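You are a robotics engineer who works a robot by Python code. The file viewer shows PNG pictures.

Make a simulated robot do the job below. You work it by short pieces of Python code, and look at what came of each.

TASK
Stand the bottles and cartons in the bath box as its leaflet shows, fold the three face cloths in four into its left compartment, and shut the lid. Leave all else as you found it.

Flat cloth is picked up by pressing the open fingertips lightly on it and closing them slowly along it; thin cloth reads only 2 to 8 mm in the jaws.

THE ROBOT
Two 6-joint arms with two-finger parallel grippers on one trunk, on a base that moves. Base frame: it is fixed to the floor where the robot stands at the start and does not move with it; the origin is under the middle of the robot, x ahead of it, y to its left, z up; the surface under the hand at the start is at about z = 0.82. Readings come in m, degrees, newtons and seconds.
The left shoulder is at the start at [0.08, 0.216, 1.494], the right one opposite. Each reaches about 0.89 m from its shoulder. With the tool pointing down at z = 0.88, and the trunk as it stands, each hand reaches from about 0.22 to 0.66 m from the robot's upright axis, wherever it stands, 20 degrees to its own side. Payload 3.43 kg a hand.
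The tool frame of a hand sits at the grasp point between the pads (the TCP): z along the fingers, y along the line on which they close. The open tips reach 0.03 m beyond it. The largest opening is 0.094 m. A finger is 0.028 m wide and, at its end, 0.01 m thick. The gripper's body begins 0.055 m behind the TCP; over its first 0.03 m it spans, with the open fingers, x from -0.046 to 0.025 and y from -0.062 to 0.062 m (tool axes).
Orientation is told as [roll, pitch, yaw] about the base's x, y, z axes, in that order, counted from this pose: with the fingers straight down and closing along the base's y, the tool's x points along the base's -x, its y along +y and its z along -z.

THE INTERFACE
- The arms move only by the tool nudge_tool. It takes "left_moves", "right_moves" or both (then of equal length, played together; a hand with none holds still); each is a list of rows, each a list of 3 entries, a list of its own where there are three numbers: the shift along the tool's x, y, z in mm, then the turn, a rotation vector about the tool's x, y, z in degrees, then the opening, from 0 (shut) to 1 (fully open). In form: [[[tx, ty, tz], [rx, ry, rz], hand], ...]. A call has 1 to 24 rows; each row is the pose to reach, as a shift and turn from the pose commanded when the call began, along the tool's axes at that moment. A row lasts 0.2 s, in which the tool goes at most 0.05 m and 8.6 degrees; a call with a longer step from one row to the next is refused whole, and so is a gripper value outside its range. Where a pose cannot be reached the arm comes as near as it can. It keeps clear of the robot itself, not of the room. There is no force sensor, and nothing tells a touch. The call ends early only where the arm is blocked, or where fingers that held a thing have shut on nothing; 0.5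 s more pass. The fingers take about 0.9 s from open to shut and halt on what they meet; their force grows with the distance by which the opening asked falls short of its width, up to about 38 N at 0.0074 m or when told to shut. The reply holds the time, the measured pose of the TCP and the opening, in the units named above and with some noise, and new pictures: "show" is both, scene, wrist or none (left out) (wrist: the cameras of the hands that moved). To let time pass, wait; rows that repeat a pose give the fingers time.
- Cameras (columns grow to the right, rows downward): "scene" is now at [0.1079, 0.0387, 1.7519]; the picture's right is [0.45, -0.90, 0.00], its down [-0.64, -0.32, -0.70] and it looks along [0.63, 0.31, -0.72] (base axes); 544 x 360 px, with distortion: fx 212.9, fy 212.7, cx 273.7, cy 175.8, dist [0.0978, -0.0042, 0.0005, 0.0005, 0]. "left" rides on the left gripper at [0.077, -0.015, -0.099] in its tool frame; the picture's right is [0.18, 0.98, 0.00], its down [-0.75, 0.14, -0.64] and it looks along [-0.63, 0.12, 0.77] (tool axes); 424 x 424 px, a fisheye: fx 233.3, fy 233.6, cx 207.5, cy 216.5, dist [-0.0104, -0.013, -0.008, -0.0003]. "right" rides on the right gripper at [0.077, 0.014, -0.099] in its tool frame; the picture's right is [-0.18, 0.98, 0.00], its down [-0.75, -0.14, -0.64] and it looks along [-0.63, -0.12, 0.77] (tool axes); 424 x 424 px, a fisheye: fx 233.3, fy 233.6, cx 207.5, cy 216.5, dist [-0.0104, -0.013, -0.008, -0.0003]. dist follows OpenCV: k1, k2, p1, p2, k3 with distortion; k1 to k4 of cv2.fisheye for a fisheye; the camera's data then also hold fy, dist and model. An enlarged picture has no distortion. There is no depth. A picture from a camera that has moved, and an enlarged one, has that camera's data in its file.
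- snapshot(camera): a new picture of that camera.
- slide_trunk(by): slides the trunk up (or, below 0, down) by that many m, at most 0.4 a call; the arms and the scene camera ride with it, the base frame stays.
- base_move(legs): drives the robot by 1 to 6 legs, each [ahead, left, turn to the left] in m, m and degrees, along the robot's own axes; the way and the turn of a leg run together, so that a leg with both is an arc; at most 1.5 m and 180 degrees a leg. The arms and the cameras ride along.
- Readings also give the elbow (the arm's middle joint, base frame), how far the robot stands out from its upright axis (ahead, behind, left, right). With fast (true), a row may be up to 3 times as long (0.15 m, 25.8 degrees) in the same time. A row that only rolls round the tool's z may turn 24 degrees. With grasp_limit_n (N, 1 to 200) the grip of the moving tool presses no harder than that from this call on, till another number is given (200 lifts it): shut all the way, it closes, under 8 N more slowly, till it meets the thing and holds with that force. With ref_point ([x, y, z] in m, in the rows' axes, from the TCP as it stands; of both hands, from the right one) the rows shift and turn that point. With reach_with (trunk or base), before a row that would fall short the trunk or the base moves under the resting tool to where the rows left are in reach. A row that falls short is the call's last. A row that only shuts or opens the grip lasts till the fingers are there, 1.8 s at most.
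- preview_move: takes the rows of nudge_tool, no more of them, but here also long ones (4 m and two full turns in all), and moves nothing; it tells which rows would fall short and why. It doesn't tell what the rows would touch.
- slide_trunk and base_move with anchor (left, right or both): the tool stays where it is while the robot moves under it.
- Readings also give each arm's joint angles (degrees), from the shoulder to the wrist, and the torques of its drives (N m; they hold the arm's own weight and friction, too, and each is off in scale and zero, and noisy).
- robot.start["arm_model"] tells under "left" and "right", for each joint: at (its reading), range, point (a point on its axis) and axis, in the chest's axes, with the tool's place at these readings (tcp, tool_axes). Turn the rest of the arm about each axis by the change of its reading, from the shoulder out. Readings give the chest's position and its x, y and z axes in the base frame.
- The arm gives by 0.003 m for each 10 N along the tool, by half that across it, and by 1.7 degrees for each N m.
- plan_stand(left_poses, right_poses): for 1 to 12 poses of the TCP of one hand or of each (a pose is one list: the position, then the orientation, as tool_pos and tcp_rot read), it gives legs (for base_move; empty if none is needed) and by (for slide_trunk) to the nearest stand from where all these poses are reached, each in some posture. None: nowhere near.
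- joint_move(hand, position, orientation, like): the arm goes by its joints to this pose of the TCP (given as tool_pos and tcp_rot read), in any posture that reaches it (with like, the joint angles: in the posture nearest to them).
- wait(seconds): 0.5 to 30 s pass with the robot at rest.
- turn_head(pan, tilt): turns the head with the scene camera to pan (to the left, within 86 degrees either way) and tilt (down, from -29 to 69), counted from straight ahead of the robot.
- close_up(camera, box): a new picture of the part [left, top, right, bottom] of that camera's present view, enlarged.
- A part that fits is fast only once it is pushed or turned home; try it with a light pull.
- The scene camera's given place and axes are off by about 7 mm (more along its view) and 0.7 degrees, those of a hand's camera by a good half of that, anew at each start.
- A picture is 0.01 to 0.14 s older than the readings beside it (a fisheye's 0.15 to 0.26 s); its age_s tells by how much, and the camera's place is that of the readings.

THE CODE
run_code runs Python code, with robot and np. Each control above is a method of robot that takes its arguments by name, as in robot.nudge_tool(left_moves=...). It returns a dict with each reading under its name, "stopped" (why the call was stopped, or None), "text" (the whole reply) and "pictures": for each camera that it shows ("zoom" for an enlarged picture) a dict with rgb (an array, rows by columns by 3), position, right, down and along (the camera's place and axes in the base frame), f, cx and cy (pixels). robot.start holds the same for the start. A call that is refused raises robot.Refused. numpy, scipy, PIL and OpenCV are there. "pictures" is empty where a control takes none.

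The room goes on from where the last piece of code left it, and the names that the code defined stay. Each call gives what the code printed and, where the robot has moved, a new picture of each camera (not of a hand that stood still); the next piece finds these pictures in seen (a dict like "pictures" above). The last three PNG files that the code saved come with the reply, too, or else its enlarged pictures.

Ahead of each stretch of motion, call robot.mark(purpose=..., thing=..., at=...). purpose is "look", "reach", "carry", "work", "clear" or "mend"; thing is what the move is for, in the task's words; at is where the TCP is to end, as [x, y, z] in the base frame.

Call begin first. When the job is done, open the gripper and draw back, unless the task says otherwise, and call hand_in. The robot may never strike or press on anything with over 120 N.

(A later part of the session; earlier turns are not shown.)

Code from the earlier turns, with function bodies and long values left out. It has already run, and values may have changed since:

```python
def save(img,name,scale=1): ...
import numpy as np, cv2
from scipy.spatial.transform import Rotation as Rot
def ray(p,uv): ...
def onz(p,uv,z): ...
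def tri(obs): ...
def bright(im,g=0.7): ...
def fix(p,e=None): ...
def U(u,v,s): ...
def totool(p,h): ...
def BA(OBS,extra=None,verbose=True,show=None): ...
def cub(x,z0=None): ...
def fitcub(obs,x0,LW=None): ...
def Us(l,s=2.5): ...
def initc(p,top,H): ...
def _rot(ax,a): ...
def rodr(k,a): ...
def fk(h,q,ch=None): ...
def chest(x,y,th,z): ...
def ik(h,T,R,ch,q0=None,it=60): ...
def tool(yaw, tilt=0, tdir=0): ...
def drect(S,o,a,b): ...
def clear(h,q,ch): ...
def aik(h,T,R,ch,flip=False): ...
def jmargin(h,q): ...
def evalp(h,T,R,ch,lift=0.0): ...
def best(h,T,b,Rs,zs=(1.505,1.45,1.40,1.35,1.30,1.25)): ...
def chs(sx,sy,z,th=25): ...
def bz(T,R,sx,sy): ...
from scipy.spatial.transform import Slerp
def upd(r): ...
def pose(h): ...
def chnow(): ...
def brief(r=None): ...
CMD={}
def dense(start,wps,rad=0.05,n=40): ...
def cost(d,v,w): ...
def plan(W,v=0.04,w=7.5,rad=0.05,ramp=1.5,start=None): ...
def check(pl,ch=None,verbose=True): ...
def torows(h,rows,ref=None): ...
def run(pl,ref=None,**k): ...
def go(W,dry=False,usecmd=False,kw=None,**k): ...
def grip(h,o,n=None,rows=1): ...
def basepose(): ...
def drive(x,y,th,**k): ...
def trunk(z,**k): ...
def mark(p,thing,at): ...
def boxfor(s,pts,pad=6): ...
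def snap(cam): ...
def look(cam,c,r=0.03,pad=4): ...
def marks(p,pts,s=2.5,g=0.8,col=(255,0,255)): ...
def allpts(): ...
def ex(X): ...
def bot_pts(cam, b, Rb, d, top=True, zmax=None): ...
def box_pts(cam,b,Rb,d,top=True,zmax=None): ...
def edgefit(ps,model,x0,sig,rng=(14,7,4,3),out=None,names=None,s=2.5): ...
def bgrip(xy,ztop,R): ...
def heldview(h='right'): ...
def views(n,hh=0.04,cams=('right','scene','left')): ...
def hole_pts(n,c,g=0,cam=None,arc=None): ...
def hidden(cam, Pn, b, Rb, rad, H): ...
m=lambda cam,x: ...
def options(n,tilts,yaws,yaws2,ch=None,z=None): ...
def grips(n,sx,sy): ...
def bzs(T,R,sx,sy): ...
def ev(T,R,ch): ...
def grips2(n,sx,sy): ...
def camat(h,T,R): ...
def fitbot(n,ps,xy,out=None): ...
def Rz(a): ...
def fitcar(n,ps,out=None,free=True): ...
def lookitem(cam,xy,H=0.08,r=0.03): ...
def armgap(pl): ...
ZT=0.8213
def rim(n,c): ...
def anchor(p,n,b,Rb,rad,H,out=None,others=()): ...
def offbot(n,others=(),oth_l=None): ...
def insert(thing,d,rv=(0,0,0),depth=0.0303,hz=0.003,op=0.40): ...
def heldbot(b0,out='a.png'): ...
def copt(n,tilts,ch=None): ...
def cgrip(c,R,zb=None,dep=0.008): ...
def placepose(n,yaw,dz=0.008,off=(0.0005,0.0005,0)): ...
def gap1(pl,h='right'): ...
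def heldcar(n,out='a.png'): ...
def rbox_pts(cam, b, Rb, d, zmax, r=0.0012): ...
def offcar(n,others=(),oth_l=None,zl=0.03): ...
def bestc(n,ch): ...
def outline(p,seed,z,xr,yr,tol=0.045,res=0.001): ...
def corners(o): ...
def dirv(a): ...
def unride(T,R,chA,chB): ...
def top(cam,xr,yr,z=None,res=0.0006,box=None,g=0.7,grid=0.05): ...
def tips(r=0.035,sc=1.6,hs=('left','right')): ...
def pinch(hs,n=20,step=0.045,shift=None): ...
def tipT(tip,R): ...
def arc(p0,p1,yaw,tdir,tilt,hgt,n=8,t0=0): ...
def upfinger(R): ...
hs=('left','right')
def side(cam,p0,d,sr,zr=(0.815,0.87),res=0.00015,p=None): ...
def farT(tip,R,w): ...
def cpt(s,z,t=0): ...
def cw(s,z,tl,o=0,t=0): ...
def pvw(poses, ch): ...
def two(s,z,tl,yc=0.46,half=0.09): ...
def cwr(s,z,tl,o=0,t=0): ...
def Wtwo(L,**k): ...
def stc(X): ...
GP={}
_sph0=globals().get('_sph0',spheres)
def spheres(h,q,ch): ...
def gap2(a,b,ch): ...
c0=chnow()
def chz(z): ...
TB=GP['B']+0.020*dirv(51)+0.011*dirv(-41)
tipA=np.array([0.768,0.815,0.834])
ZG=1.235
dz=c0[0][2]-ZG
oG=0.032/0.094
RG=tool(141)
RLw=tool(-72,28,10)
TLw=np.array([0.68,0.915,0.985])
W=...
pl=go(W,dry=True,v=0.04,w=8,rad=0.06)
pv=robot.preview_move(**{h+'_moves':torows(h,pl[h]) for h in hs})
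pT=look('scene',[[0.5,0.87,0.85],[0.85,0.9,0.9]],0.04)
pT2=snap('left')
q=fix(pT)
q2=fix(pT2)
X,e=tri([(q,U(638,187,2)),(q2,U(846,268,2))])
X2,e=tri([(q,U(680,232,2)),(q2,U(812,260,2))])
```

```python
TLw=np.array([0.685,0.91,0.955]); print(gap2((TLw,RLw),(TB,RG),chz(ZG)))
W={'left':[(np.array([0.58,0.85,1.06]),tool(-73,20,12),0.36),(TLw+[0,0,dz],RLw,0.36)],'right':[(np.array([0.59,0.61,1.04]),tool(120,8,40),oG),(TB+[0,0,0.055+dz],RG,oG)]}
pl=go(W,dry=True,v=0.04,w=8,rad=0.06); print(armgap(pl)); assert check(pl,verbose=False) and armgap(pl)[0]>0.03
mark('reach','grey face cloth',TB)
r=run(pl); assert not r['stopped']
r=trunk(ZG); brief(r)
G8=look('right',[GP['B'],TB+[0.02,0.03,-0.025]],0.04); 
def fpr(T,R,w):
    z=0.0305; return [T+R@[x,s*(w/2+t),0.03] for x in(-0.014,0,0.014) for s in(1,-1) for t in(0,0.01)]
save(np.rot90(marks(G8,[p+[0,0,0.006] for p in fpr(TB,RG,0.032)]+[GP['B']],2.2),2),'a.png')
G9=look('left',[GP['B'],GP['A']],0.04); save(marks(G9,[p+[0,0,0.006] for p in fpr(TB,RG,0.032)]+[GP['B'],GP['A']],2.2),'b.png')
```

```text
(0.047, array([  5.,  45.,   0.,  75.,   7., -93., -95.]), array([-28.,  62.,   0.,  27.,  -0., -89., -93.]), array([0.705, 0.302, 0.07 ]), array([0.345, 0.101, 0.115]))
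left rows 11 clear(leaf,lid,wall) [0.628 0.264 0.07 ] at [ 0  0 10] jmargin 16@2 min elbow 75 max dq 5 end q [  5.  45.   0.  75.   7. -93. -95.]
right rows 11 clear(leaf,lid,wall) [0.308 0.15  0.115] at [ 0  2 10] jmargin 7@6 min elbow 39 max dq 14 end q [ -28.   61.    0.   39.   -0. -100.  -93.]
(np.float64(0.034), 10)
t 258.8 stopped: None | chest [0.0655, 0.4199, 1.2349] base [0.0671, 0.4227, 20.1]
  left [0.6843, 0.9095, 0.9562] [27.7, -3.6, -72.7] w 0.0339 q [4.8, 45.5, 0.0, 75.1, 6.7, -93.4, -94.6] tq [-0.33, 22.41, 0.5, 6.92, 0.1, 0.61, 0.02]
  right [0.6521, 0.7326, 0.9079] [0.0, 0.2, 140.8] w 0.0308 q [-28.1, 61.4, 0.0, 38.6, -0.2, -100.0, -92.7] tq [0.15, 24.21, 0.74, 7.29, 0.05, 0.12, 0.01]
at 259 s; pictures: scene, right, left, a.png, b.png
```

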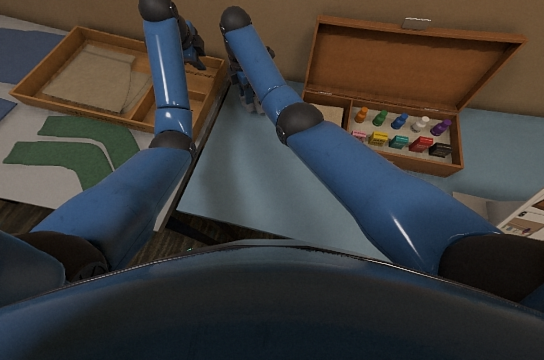

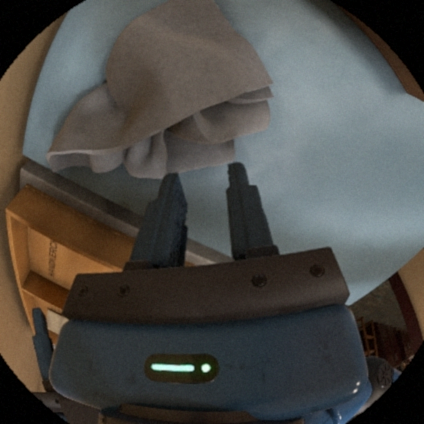

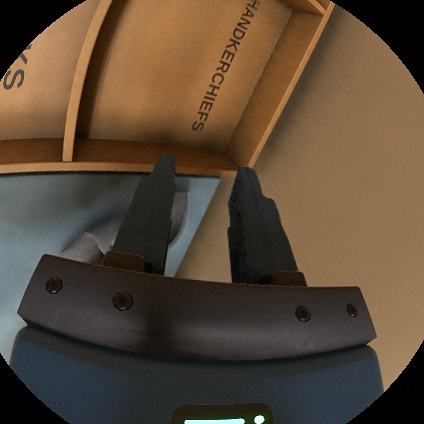

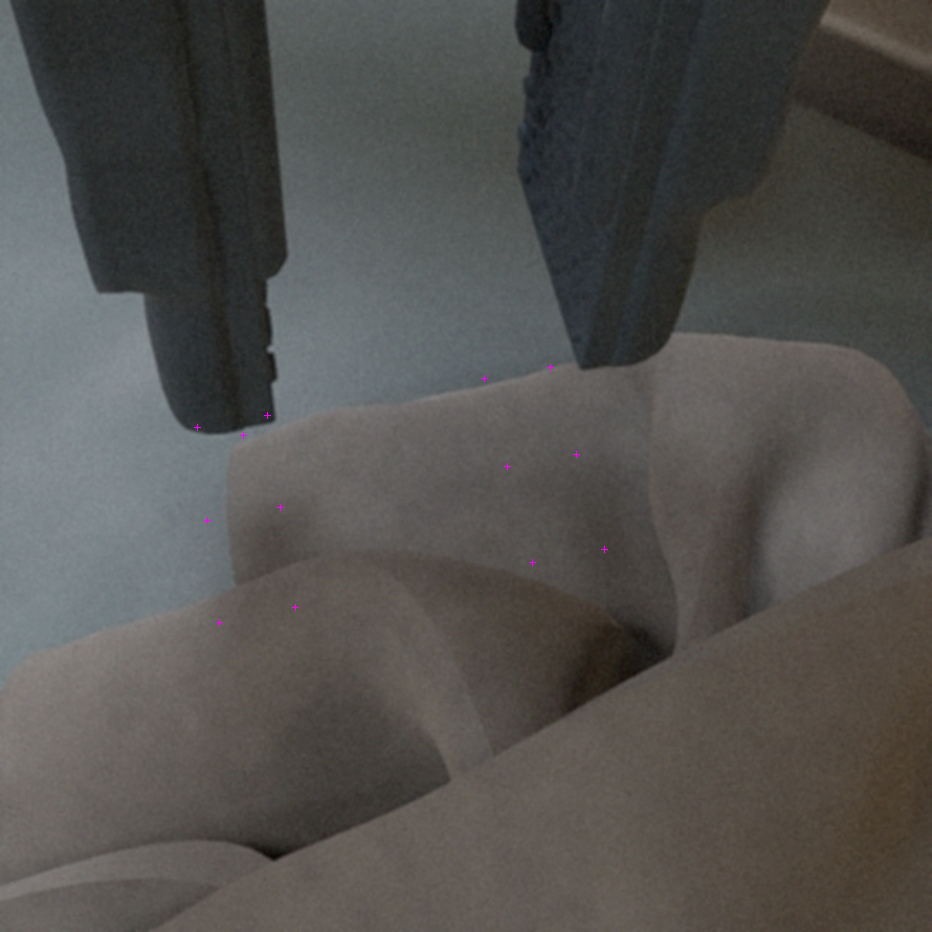

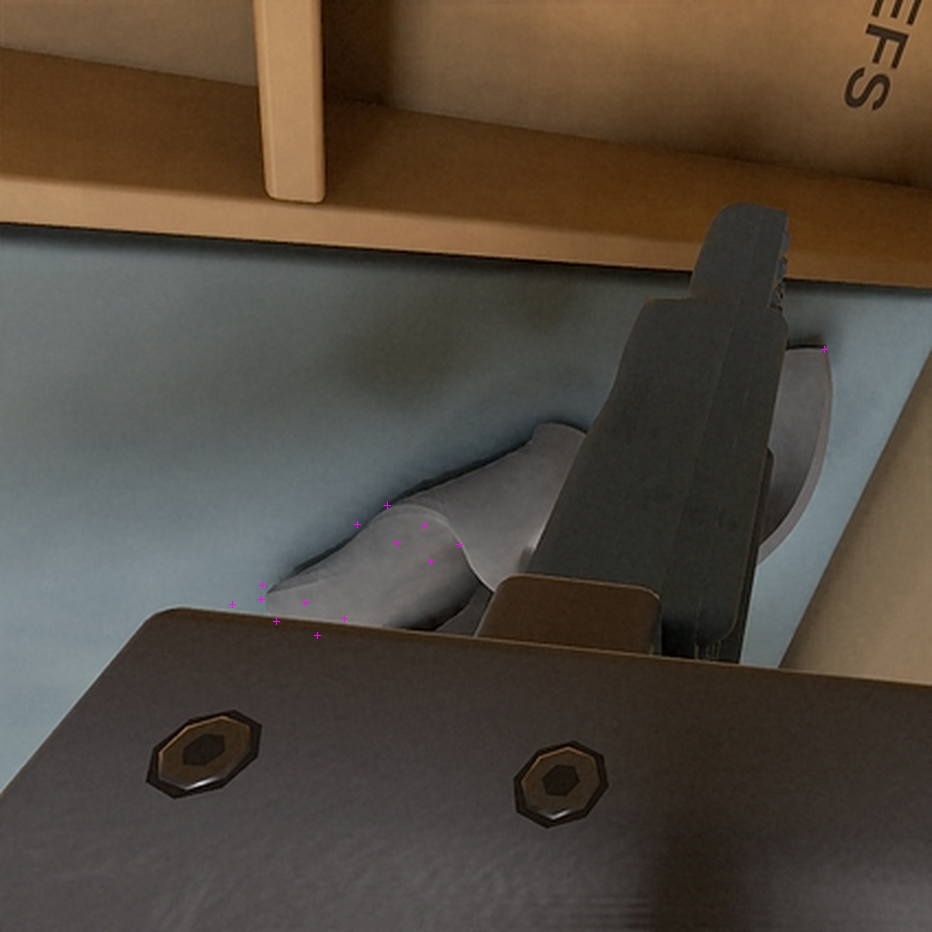

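```python
TB=GP['B']+0.020*dirv(51)+0.009*dirv(-41); TB[2]=ZT+0.0305
r=go({'right':[(TB+[0,0,0.012],RG,oG),(TB,RG,oG)]},v=[0.018,0.006],rad=0.02); brief(r)
T,R=pose('right'); p=look('right',T+R@[0,0,0.025],0.04); save(np.rot90(bright(p['rgb'],.7),2),'a.png',2)
p=look('left',T+R@[0,0,0.025],0.04); save(np.rot90(bright(p['rgb'],.7),2),'b.png',2)
p=look('scene',T+R@[0,0,0.025],0.06); save(bright(p['rgb'],.7),'c.png',2)
```

```text
right rows 7 clear(leaf,lid,wall) [0.345 0.103 0.115] at [0 6 0] jmargin 16@0 min elbow 26 max dq 3 end q [-28.  63.   0.  26.  -0. -89. -93.]
t 260.5 stopped: None | chest [0.0643, 0.419, 1.235] base [0.067, 0.4226, 20.1]
  left [0.6835, 0.9089, 0.9568] [27.8, -3.6, -72.7] w 0.0339 q [4.8, 45.5, 0.0, 75.1, 6.7, -93.3, -94.6] tq [-0.38, 21.83, 0.35, 7.05, 0.1, 0.53, 0.04]
  right [0.6501, 0.7344, 0.856] [-0.4, 0.0, 141.2] w 0.0308 q [-28.3, 62.1, 0.0, 27.8, 0.0, -89.5, -92.8] tq [-0.7, 19.2, 0.38, 4.99, 0.19, 0.38, -0.03]
at 261 s; pictures: scene, right, a.png, b.png, c.png
```

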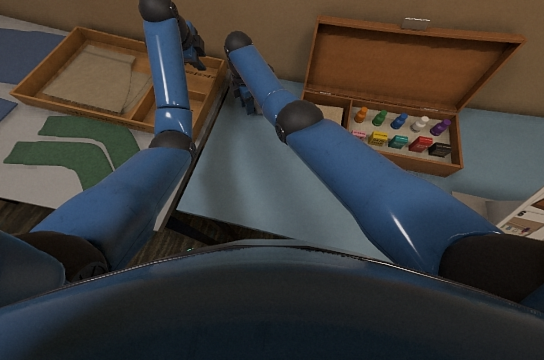

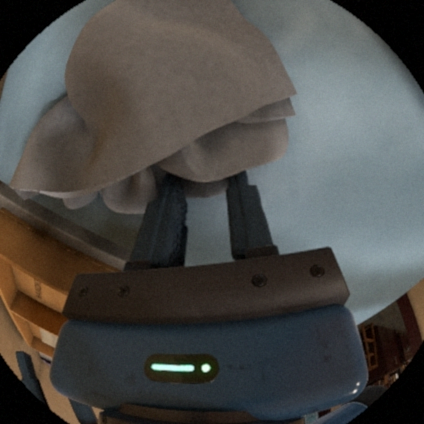

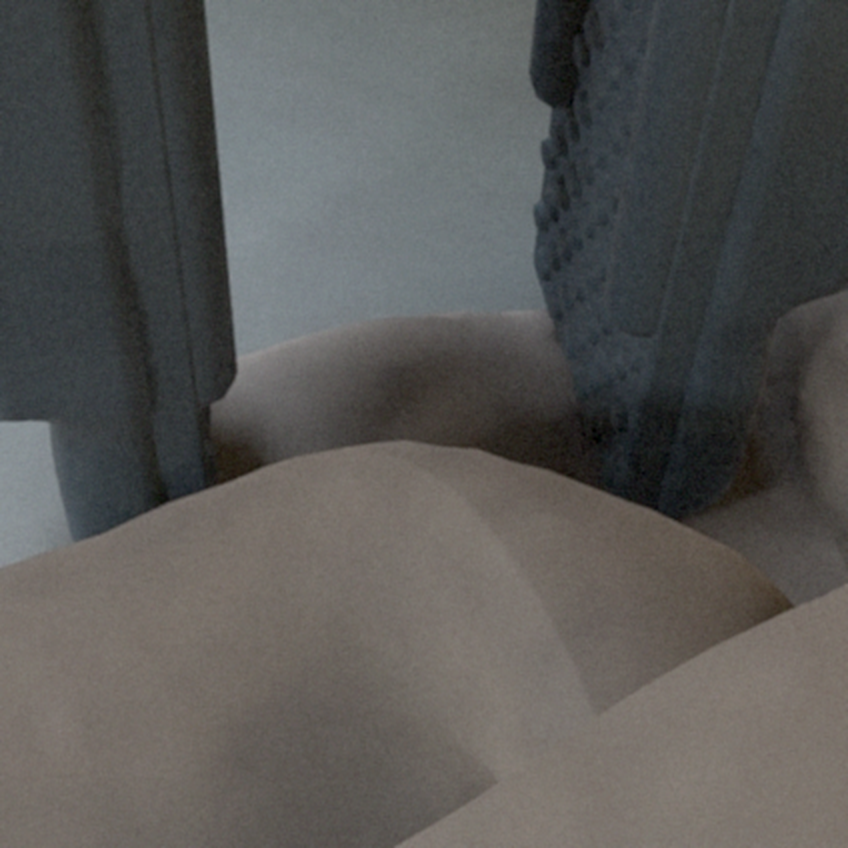

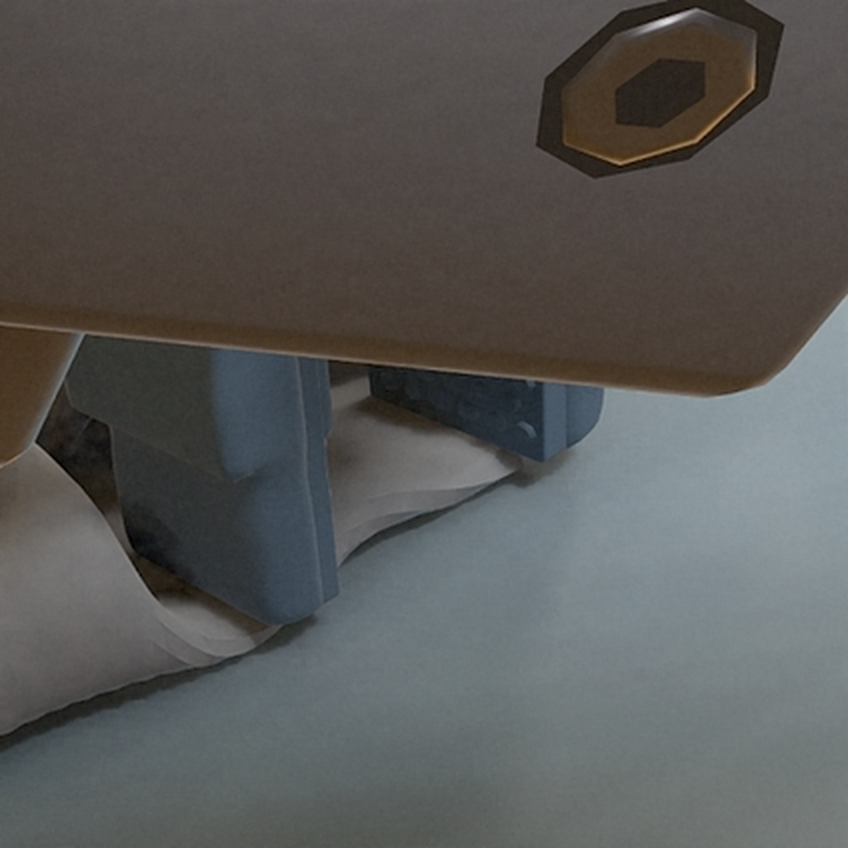

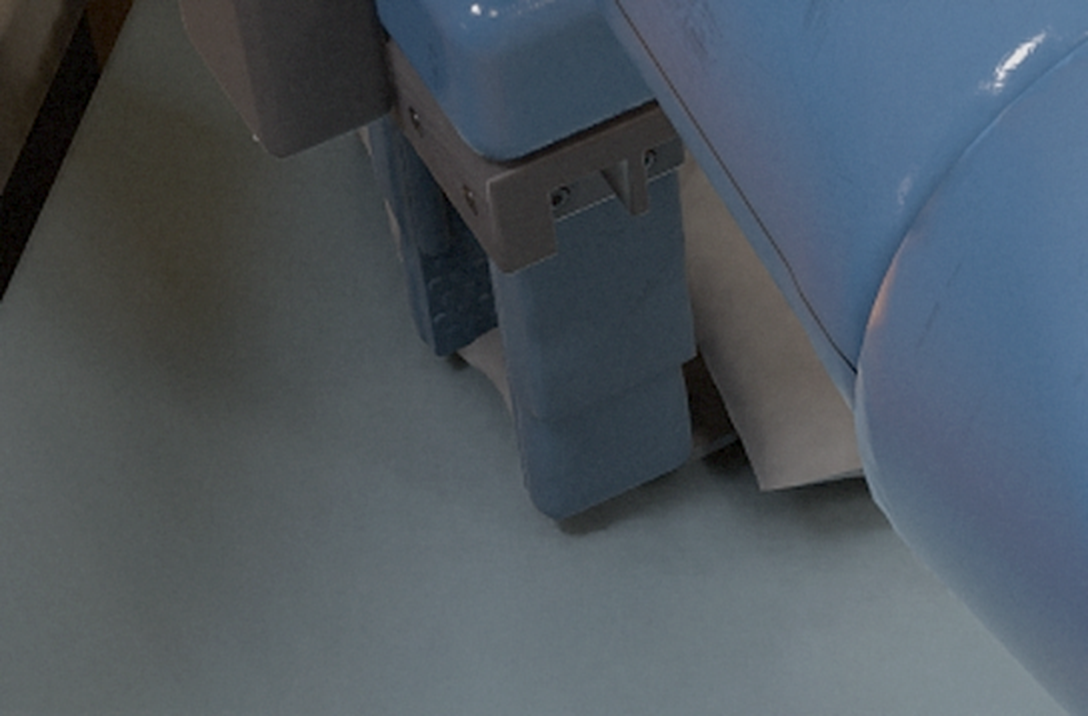

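```python
mark('work','grey face cloth',TB)
r=pinch(['right'],n=20,step=0.05); brief(r)
T,R=pose('right'); p=look('right',T+R@[0,0,0.025],0.04); save(np.rot90(bright(p['rgb'],.7),2),'a.png',2)
p=look('left',T+R@[0,0,0.025],0.04); save(np.rot90(bright(p['rgb'],.7),2),'b.png',2)
```

```text
pinch [0.0081] None
t 263.9 stopped: None | chest [0.0646, 0.4194, 1.2349] base [0.0671, 0.4227, 20.1]
  left [0.6836, 0.9093, 0.9565] [27.8, -3.6, -72.7] w 0.0339 q [4.8, 45.5, 0.0, 75.1, 6.7, -93.4, -94.6] tq [-0.57, 21.94, 0.39, 7.37, 0.06, 0.52, 0.01]
  right [0.6507, 0.736, 0.857] [-0.6, 0.0, 141.2] w 0.0081 q [-28.3, 62.1, 0.0, 27.9, 0.0, -89.4, -92.8] tq [0.13, 17.96, 0.41, 3.63, 0.22, -0.06, 0.03]
at 264 s; pictures: scene, right, a.png, b.png
```

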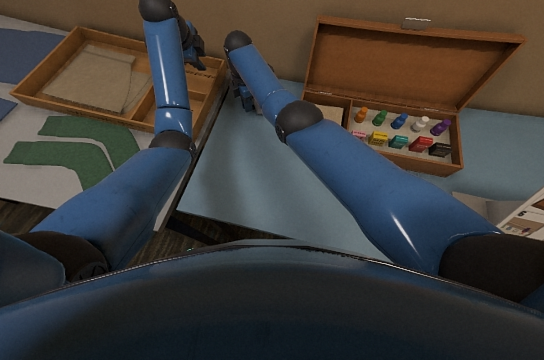

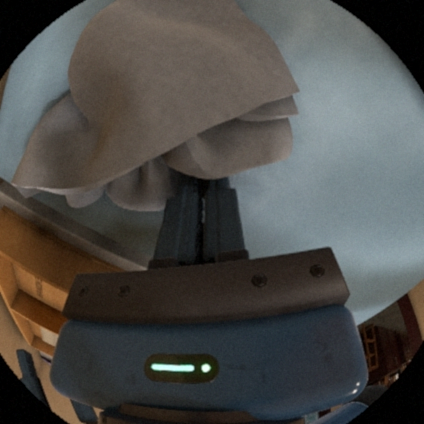

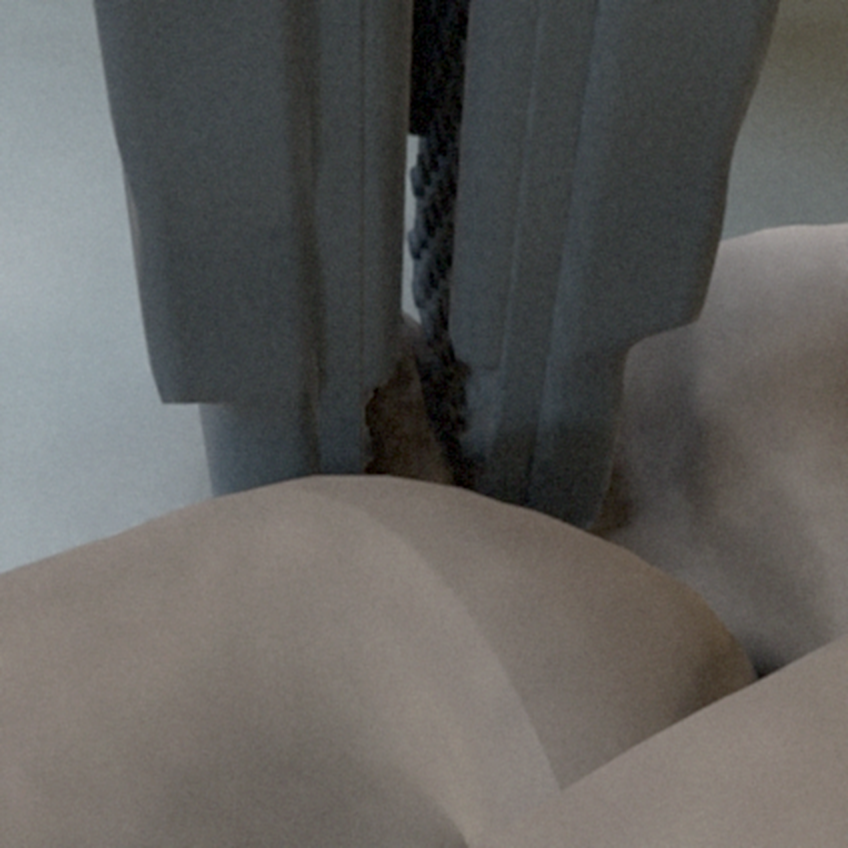

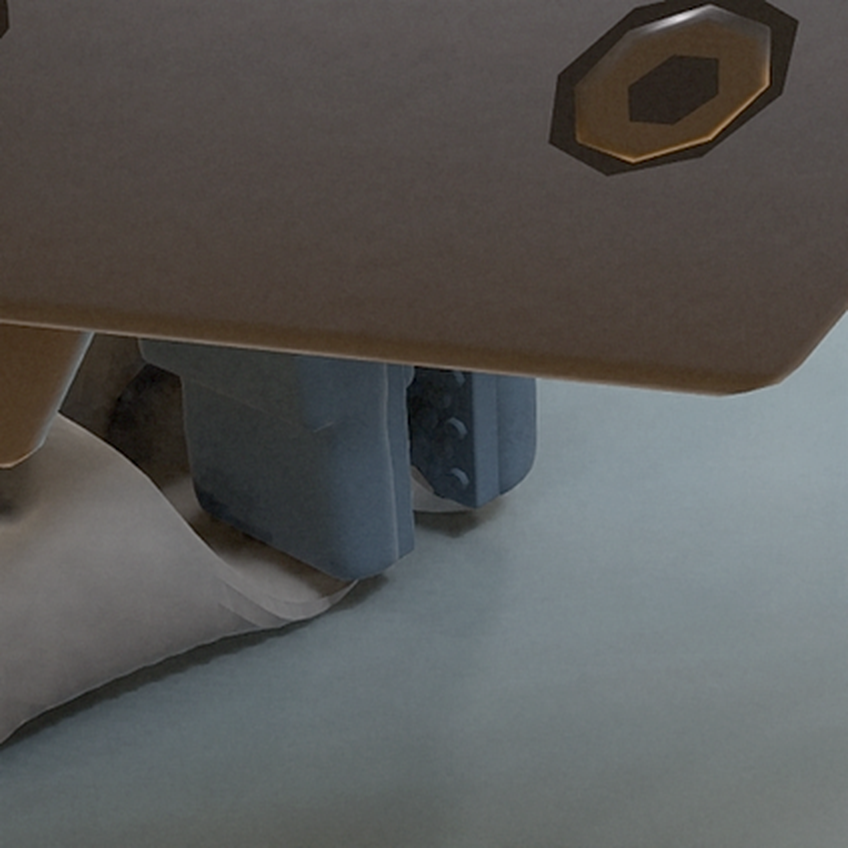

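```python
CMD['right']=pose('right')
R1=tool(152,18,50); tip1=np.array([0.553,0.693,0.845])
W=[(tipT([0.635,0.727,0.842],tool(143,3,50)),tool(143,3,50),0),(tipT(tip1,R1),R1,0)]
pl=go({'right':W},dry=True,usecmd=True,v=[0.012,0.02],w=6,rad=0.02); print(gap1(pl,'right')); assert check(pl,verbose=False)
r=run(pl,ref={'right':CMD['right']}); brief(r)
H1=look('scene',[[0.55,0.69,0.83],[0.77,0.83,0.83],[0.72,0.63,0.83]],0.03); save(bright(H1['rgb'],.7),'a.png',2.4)
H2=look('right',[[0.55,0.69,0.83],[0.77,0.83,0.83],[0.68,0.63,0.83]],0.03); save(bright(H2['rgb'],.7),'b.png',2.4)
H3=look('left',[[0.68,0.8,0.83],[0.77,0.83,0.83]],0.05); save(bright(H3['rgb'],.7),'c.png',2.4)
```

```text
right rows 9 clear(leaf,lid,wall) [0.327 0.105 0.119] at [8 0 0] jmargin 10@6 min elbow 32 max dq 12 end q [ -33.   28.    0.   94.   -1. -104.  -99.]
(np.float64(0.046), 0)
t 266.2 stopped: None | chest [0.066, 0.4202, 1.2349] base [0.0671, 0.4227, 20.1]
  left [0.6847, 0.9099, 0.9555] [27.7, -3.6, -72.7] w 0.0339 q [4.8, 45.5, 0.0, 75.1, 6.7, -93.4, -94.6] tq [-0.64, 21.84, 0.38, 7.33, 0.06, 0.5, -0.04]
  right [0.5465, 0.6845, 0.8687] [-16.9, 3.4, 151.4] w 0.007 q [-33.2, 27.4, 0.0, 94.1, -0.9, -104.3, -99.0] tq [-0.15, 18.67, 0.45, 7.27, 0.19, 0.48, 0.13]
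at 266 s; pictures: scene, right, a.png, b.png, c.png
```

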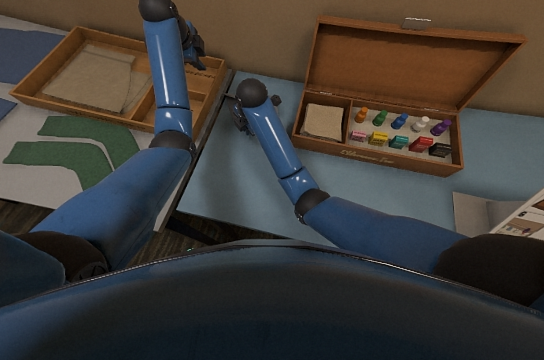

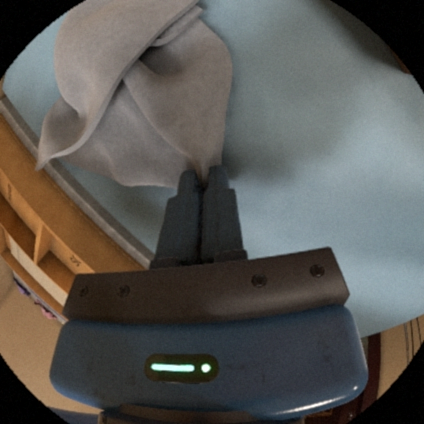

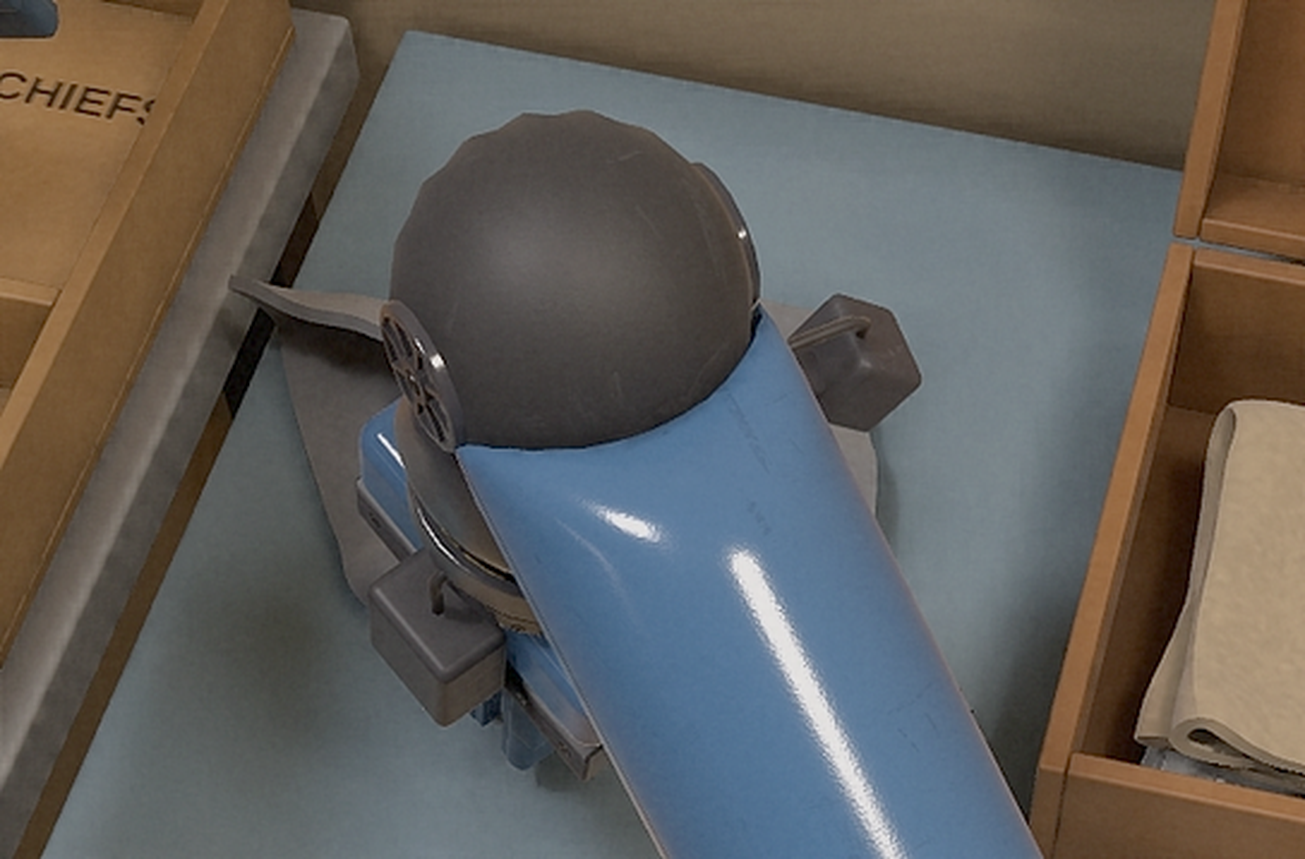

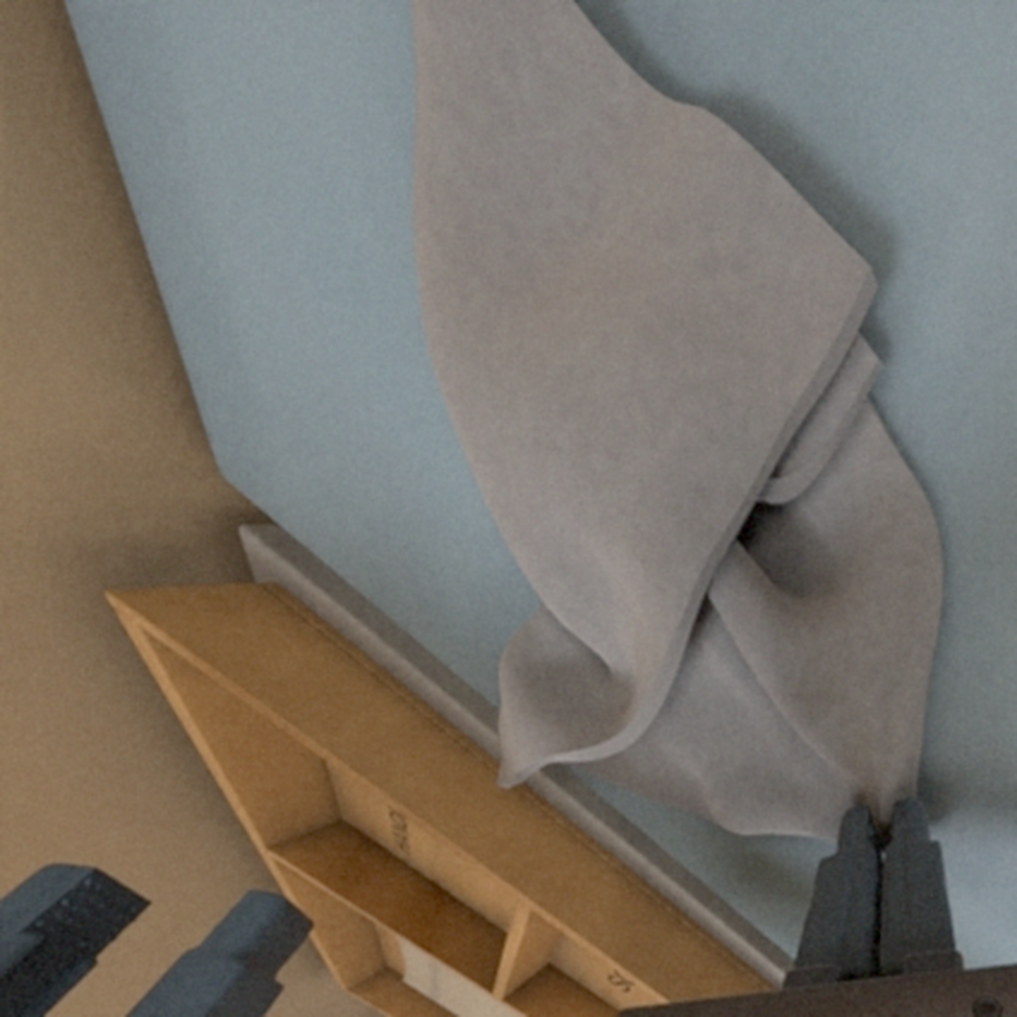

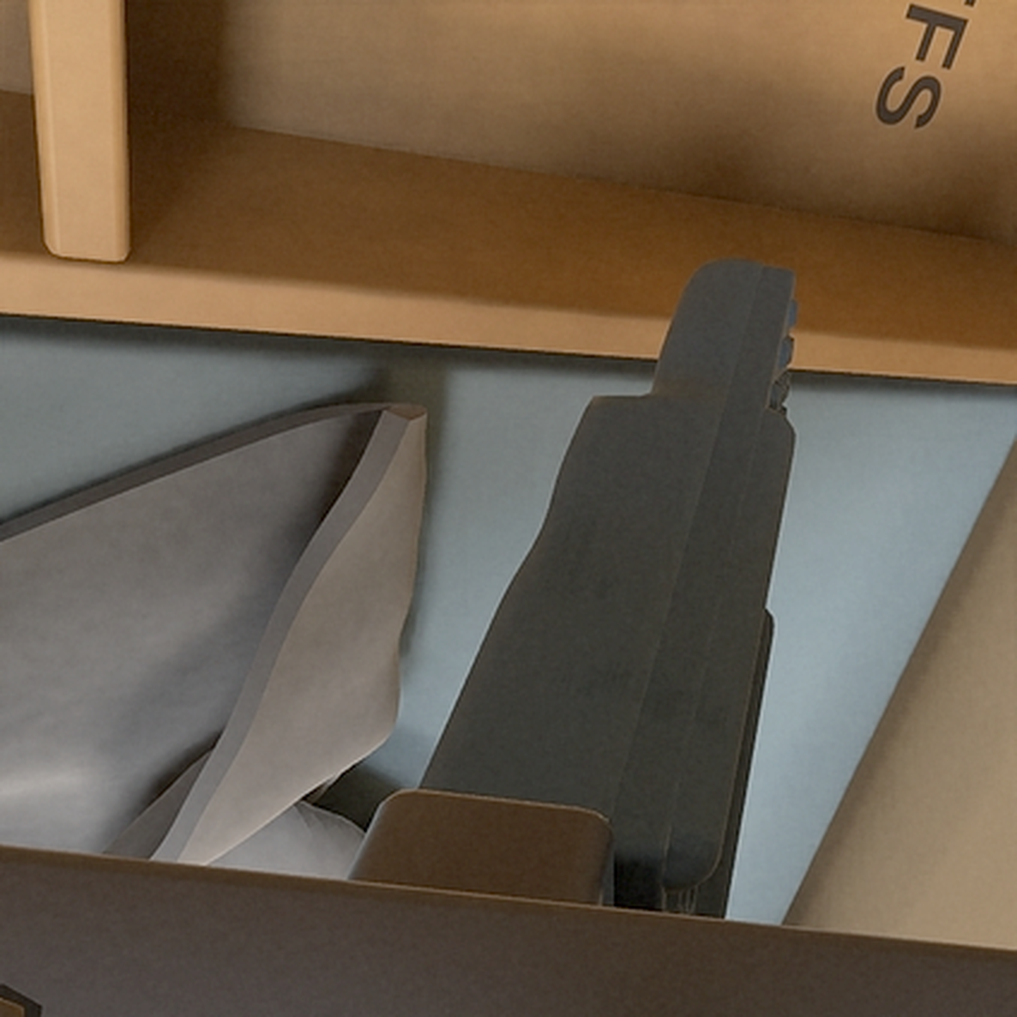

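```python
h1,h2,h3=map(fix,(H1,H2,H3))
A,e=tri([(h1,U(232,283,2.4)),(h2,U(507,785,2.4)),(h3,U(405,411,2.4))]); print('A',A.round(4),e)
def dens(c,n=200):
    c=np.array(c,float); return np.stack([np.interp(np.linspace(0,len(c)-1,n),np.arange(len(c)),c[:,i]) for i in(0,1)],1)
def curve(pa,ca,pb,cb,s=2.4):
    o=[]
    for c in ca:
        b=min(((tri([(pa,U(*c,s)),(pb,U(*d,s))])) for d in dens(cb)),key=lambda t:t[1][0]); print(c,b[0].round(4),b[1]); o.append(b[0])
    return np.array(o)
print('A-C'); eAC=curve(h1,[(255,289),(280,302),(310,313),(345,322),(378,333)],h3,[(402,415),(375,465),(340,520),(300,580),(268,645),(235,720),(195,805),(165,858)])
print('A-C (right)'); curve(h2,[(540,765),(580,756),(620,742),(655,705),(680,650)],h3,[(402,415),(375,465),(340,520),(300,580),(268,645),(235,720),(195,805),(165,858)])
print('A-B'); eAB=curve(h1,[(255,302),(273,320),(280,350),(292,400),(312,470),(335,545)],h3,[(400,408),(360,408),(320,413),(280,425),(200,452),(100,492),(0,535)])
```

```text
A [0.6697 0.8462 0.8451] [0.5, 1.6, 1.1]
A-C
(255, 289) [0.666  0.8345 0.8507] [0.0, 0.0]
(280, 302) [0.6619 0.8232 0.8531] [0.0, 0.0]
(310, 313) [0.6564 0.8089 0.8588] [0.0, 0.0]
(345, 322) [0.6525 0.7939 0.8643] [0.0, 0.0]
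(378, 333) [0.6491 0.7804 0.8679] [0.0, 0.0]
A-C (right)
(540, 765) [0.6446 0.7679 0.8716] [0.5, 0.5]
(580, 756) [0.6428 0.7598 0.864 ] [3.8, 3.8]
(620, 742) [0.6415 0.7499 0.8555] [6.8, 6.8]
(655, 705) [0.6435 0.7352 0.8445] [7.0, 7.0]
(680, 650) [0.6485 0.719  0.8327] [4.5, 4.5]
A-B
(255, 302) [0.6726 0.8408 0.8367] [0.0, 0.0]
(273, 320) [0.6732 0.836  0.8299] [0.0, 0.0]
(280, 350) [0.6658 0.8309 0.8254] [0.0, 0.0]
(292, 400) [0.6494 0.8191 0.8235] [0.0, 0.0]
(312, 470) [0.6244 0.7998 0.8246] [0.0, 0.0]
(335, 545) [0.6168 0.7871 0.8082] [5.6, 5.6]
at 266 s; pictures: none, as the robot has not moved
```

```python
RA=tool(-106,10,-16); tipA=np.array([0.6685,0.8255,0.8335]); TA=tipT(tipA,RA); oA=0.038/0.094
W=[(TA-RA[:,2]*0.045,RA,oA),(TA,RA,oA)]
pl=go({'left':W},dry=True,v=[0.035,0.014],w=8,rad=0.025); print(gap1(pl,'left')); assert check(pl,verbose=False) and gap1(pl,'left')[0]>0.02
mark('reach','grey face cloth',TA)
r=run(pl); brief(r)
T,R=pose('left'); p=look('left',T+R@[0,0,0.02],0.04); save(np.rot90(bright(p['rgb'],.7),2),'a.png',2)
p=look('right',T+R@[0,0,0.02],0.05); save(np.rot90(bright(p['rgb'],.7),2),'b.png',2)
```

```text
left rows 10 clear(leaf,lid,wall) [0.683 0.227 0.073] at [9 9 0] jmargin 9@5 min elbow 64 max dq 5 end q [  -2.   44.    0.   64.    6. -100. -123.]
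(np.float64(0.023), 9)
t 268.9 stopped: None | chest [0.066, 0.4201, 1.2349] base [0.0671, 0.4227, 20.1]
  left [0.6634, 0.8269, 0.8628] [10.3, -0.3, -106.1] w 0.0367 q [-1.6, 44.1, 0.0, 64.1, 6.1, -99.8, -123.1] tq [-0.34, 21.46, 0.35, 7.96, 0.09, 0.15, 0.04]
  right [0.5465, 0.6845, 0.8687] [-16.9, 3.4, 151.4] w 0.007 q [-33.2, 27.4, 0.0, 94.1, -0.9, -104.3, -98.9] tq [0.22, 18.07, -0.44, 7.27, 0.04, 0.51, 0.03]
at 269 s; pictures: scene, left, a.png, b.png
```

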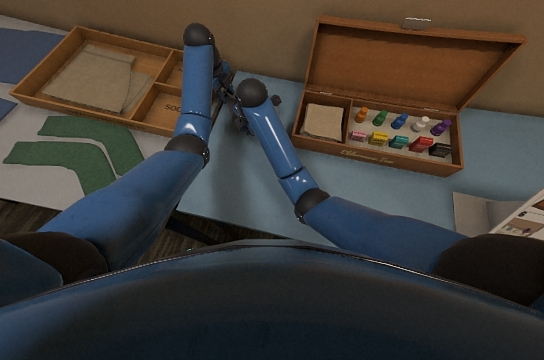

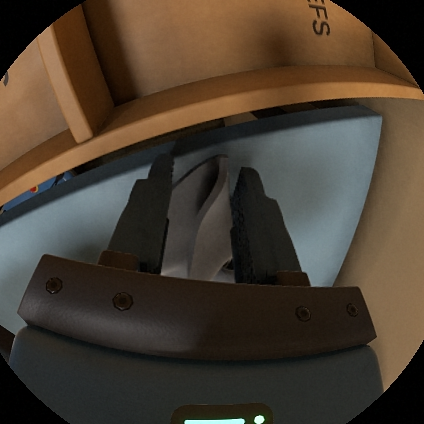

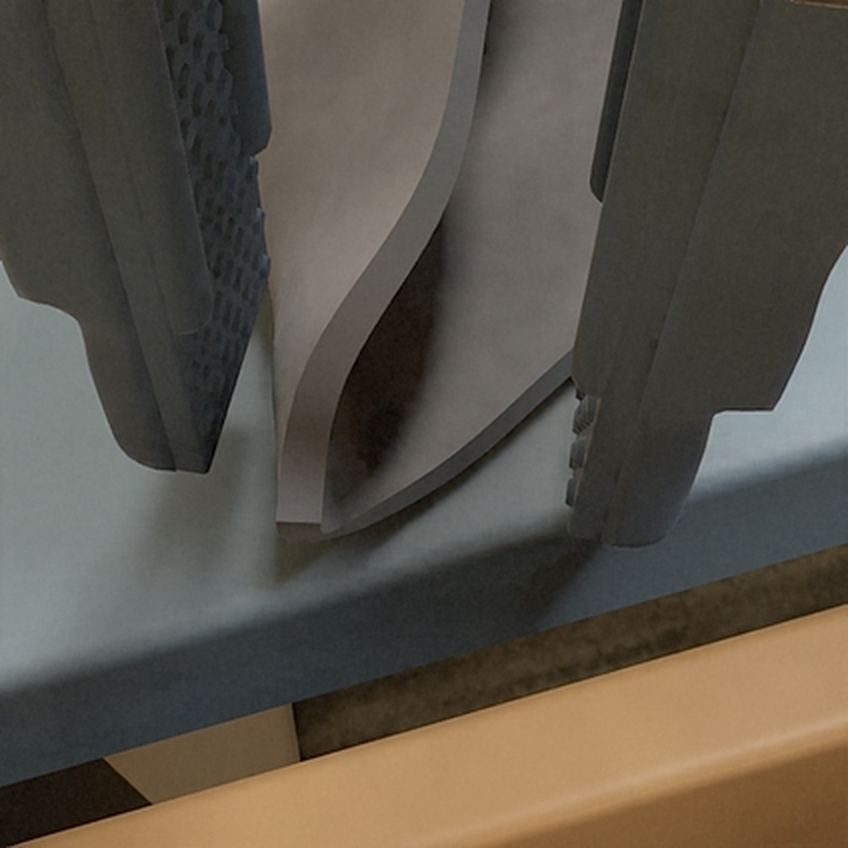

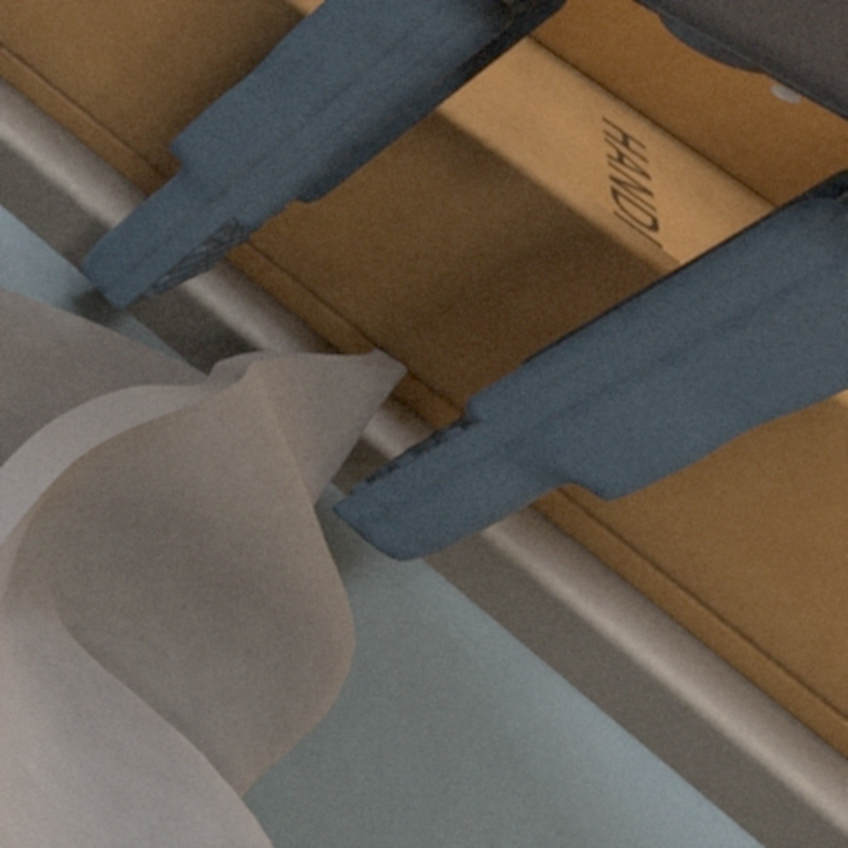

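```python
mark('work','grey face cloth',TA)
r=pinch(['left'],n=20,step=0.09,shift={'left':[0.002,0,-0.002]}); brief(r)
T,R=pose('left'); p=look('left',T+R@[0,0,0.02],0.04); save(np.rot90(bright(p['rgb'],.7),2),'a.png',2)
aG=10; CG=np.array([0.40,0.645,0])
def hang(s,z,d=0.186,yl=50,yr=150,ll=40,lr=40,dl=-55,dr=75):
    c=CG+dirv(aG)*s+[0,0,z]; RL=tool(yl,ll,dl); RR=tool(yr,lr,dr)
    return {'left':(tipT(c+dirv(aG+90)*d/2,RL),RL),'right':(tipT(c-dirv(aG+90)*d/2,RR),RR)}
ch=chz(1.45); P_=[hang(0.21,1.085),hang(0.10,1.0),hang(-0.03,0.90),hang(-0.11,0.84)]
for P in P_: print(gap2(P['left'],P['right'],ch))
print(pvw({h:[P[h] for P in P_] for h in hs},ch))
```

```text
pinch [0.0048] None
t 276.4 stopped: None | chest [0.0658, 0.4201, 1.2349] base [0.0671, 0.4227, 20.1]
  left [0.6656, 0.8264, 0.861] [10.5, -0.2, -106.1] w 0.0048 q [-1.7, 44.3, 0.0, 63.4, 6.1, -99.1, -123.0] tq [-0.28, 22.38, 0.32, 7.3, 0.06, 0.18, 0.0]
  right [0.5464, 0.6845, 0.8687] [-16.9, 3.4, 151.4] w 0.007 q [-33.2, 27.4, 0.0, 94.1, -0.9, -104.3, -98.9] tq [0.02, 18.57, 0.22, 7.03, 0.01, 0.61, -0.02]
(0.116, array([   9.,   28.,    0.,   90.,   42., -108.,   38.]), array([  -8.,   16.,    0.,  109.,   28.,  -95., -112.]), array([0.733, 0.27 , 0.206]), array([0.295, 0.163, 0.178]))
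(0.116, array([  15.,    9.,    0.,  103.,   42., -106.,   29.]), array([ -15.,   -4.,    0.,  118.,   25.,  -82., -112.]), array([0.709, 0.318, 0.316]), array([0.301, 0.234, 0.288]))
(0.116, array([  26.,  -11.,    0.,  106.,   40., -101.,   10.]), array([ -30.,  -24.,    0.,  116.,   19.,  -57., -106.]), array([0.696, 0.392, 0.446]), array([0.309, 0.322, 0.418]))
(0.116, array([ 37., -19.,   0., 102.,  37., -99.,  -7.]), array([-49., -30.,   0., 109.,   6., -39., -84.]), array([0.676, 0.458, 0.525]), array([0.284, 0.39 , 0.498]))
l0:7/89 l1:8/102 l2:14/106 l3:16/102!the arm r0:20/108 r1:29/117 r2:30/116 r3:35/109
at 276 s; pictures: scene, left, a.png
```

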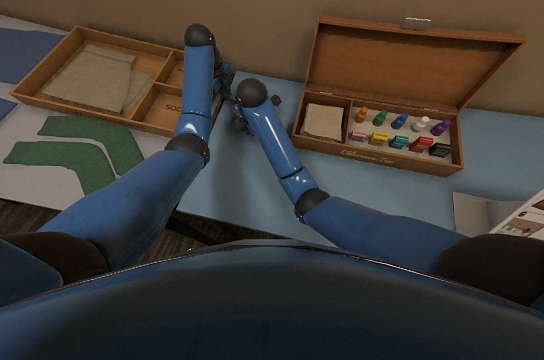

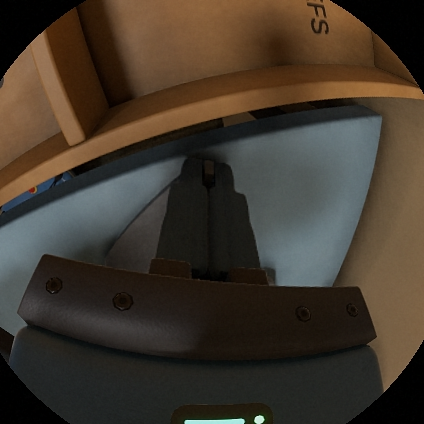

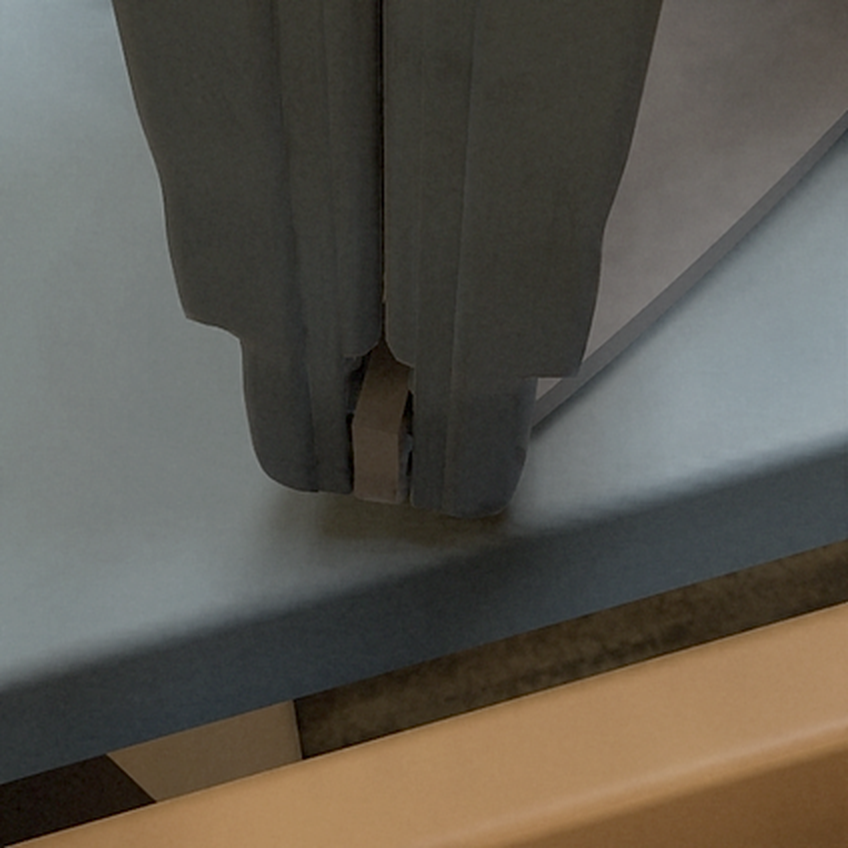

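```python
def tipof(T,R): return T+0.03*R[:,2]
def blend(S,E,n=8,o=0,lift=0):
    # both tips keep a blended span; orientations are slerped
    t0={h:tipof(*S[h]) for h in hs}; t1={h:tipof(*E[h]) for h in hs}
    c0_,c1_=(t0['left']+t0['right'])/2,(t1['left']+t1['right'])/2; v0,v1=t0['left']-t0['right'],t1['left']-t1['right']
    W={h:[] for h in hs}
    for f in np.linspace(0,1,n+1)[1:]:
        v=v0*(1-f)+v1*f; v*=(np.linalg.norm(v0)*(1-f)+np.linalg.norm(v1)*f)/np.linalg.norm(v); c=c0_*(1-f)+c1_*f+[0,0,lift*np.sin(np.pi*f)]
        for h,sg in(('left',1),('right',-1)):
            R=Slerp([0,1],Rot.from_matrix(np.array([S[h][1],E[h][1]])))(f).as_matrix(); W[h].append((tipT(c+sg*v/2,R),R,o))
    return W
S={h:(pose(h)[0]+[0,0,1.45-1.235],pose(h)[1]) for h in hs}
print(np.linalg.norm(tipof(*S['left'])-tipof(*S['right'])))
E=hang(0.205,1.085,d=0.184)
W=blend(S,E); pl=plan(W,start={h:(*S[h],0) for h in hs},v=0.03,w=8.2,rad=0.05); check(pl,ch=chz(1.45))
for a,b in zip(pl['left'],pl['right']):
    g=gap2(a,b,chz(1.45)); print(g[0],g[1],g[2])
```

```text
0.1788370730136866
left rows 21 clear(leaf,lid,wall) [0.707 0.254 0.103] at [0 0 0] jmargin 2@13 min elbow 57 max dq 9 end q [   9.   28.    0.   91.   42. -108.   38.]
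right rows 21 clear(leaf,lid,wall) [0.296 0.167 0.183] at [20 20 20] jmargin 11@0 min elbow 95 max dq 2 end q [  -9.   16.    0.  110.   28.  -95. -111.]
0.027 [  -2.   45.    0.   63.    6. -100. -120.] [ -33.   27.    0.   95.   -1. -104.  -99.]
0.039 [  -1.   46.    0.   61.    7. -101. -113.] [ -32.   26.    0.   96.    1. -104. -100.]
0.052 [  -1.   47.    0.   60.    9. -103. -106.] [ -31.   25.    0.   98.    2. -104. -100.]
0.066 [  -0.   47.    0.   59.   10. -104.  -98.] [ -30.   24.    0.  100.    3. -103. -101.]
0.08 [   0.   48.    0.   58.   12. -105.  -91.] [ -28.   23.    0.  101.    4. -103. -101.]
0.081 [   1.   48.    0.   57.   14. -106.  -83.] [ -27.   22.    0.  103.    6. -103. -102.]
0.08 [   2.   48.    0.   57.   16. -108.  -75.] [ -26.   22.    0.  104.    7. -102. -103.]
0.079 [   2.   48.    0.   57.   18. -109.  -67.] [ -24.   21.    0.  105.    9. -102. -103.]
0.078 [   3.   47.    0.   58.   21. -110.  -59.] [ -23.   20.    0.  106.   10. -101. -104.]
0.079 [   4.   47.    0.   60.   23. -111.  -51.] [ -22.   20.    0.  107.   12. -101. -104.]
0.079 [   5.   45.    0.   62.   26. -111.  -43.] [ -20.   19.    0.  107.   13. -100. -105.]
0.081 [   6.   44.    0.   64.   28. -112.  -34.] [ -19.   18.    0.  108.   15. -100. -106.]
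0.083 [   6.   42.    0.   67.   31. -112.  -26.] [ -18.   18.    0.  108.   16.  -99. -106.]
0.086 [   7.   41.    0.   69.   33. -113.  -17.] [ -16.   18.    0.  109.   18.  -98. -107.]
0.089 [   8.   39.    0.   73.   35. -112.   -8.] [ -15.   17.    0.  109.   19.  -98. -108.]
0.093 [   8.   37.    0.   76.   37. -112.    1.] [ -14.   17.    0.  109.   21.  -97. -108.]
0.097 [   9.   35.    0.   79.   39. -111.    9.] [ -13.   17.    0.  109.   23.  -97. -109.]
0.101 [   9.   32.    0.   83.   41. -111.   18.] [ -11.   16.    0.  110.   24.  -96. -110.]
0.107 [   9.   30.    0.   87.   42. -110.   27.] [ -10.   16.    0.  110.   26.  -95. -110.]
0.112 [   9.   28.    0.   90.   42. -109.   35.] [  -9.   16.    0.  110.   27.  -95. -111.]
0.114 [   9.   28.    0.   91.   42. -108.   38.] [  -9.   16.    0.  110.   28.  -95. -111.]
at 276 s; pictures: none, as the robot has not moved
```

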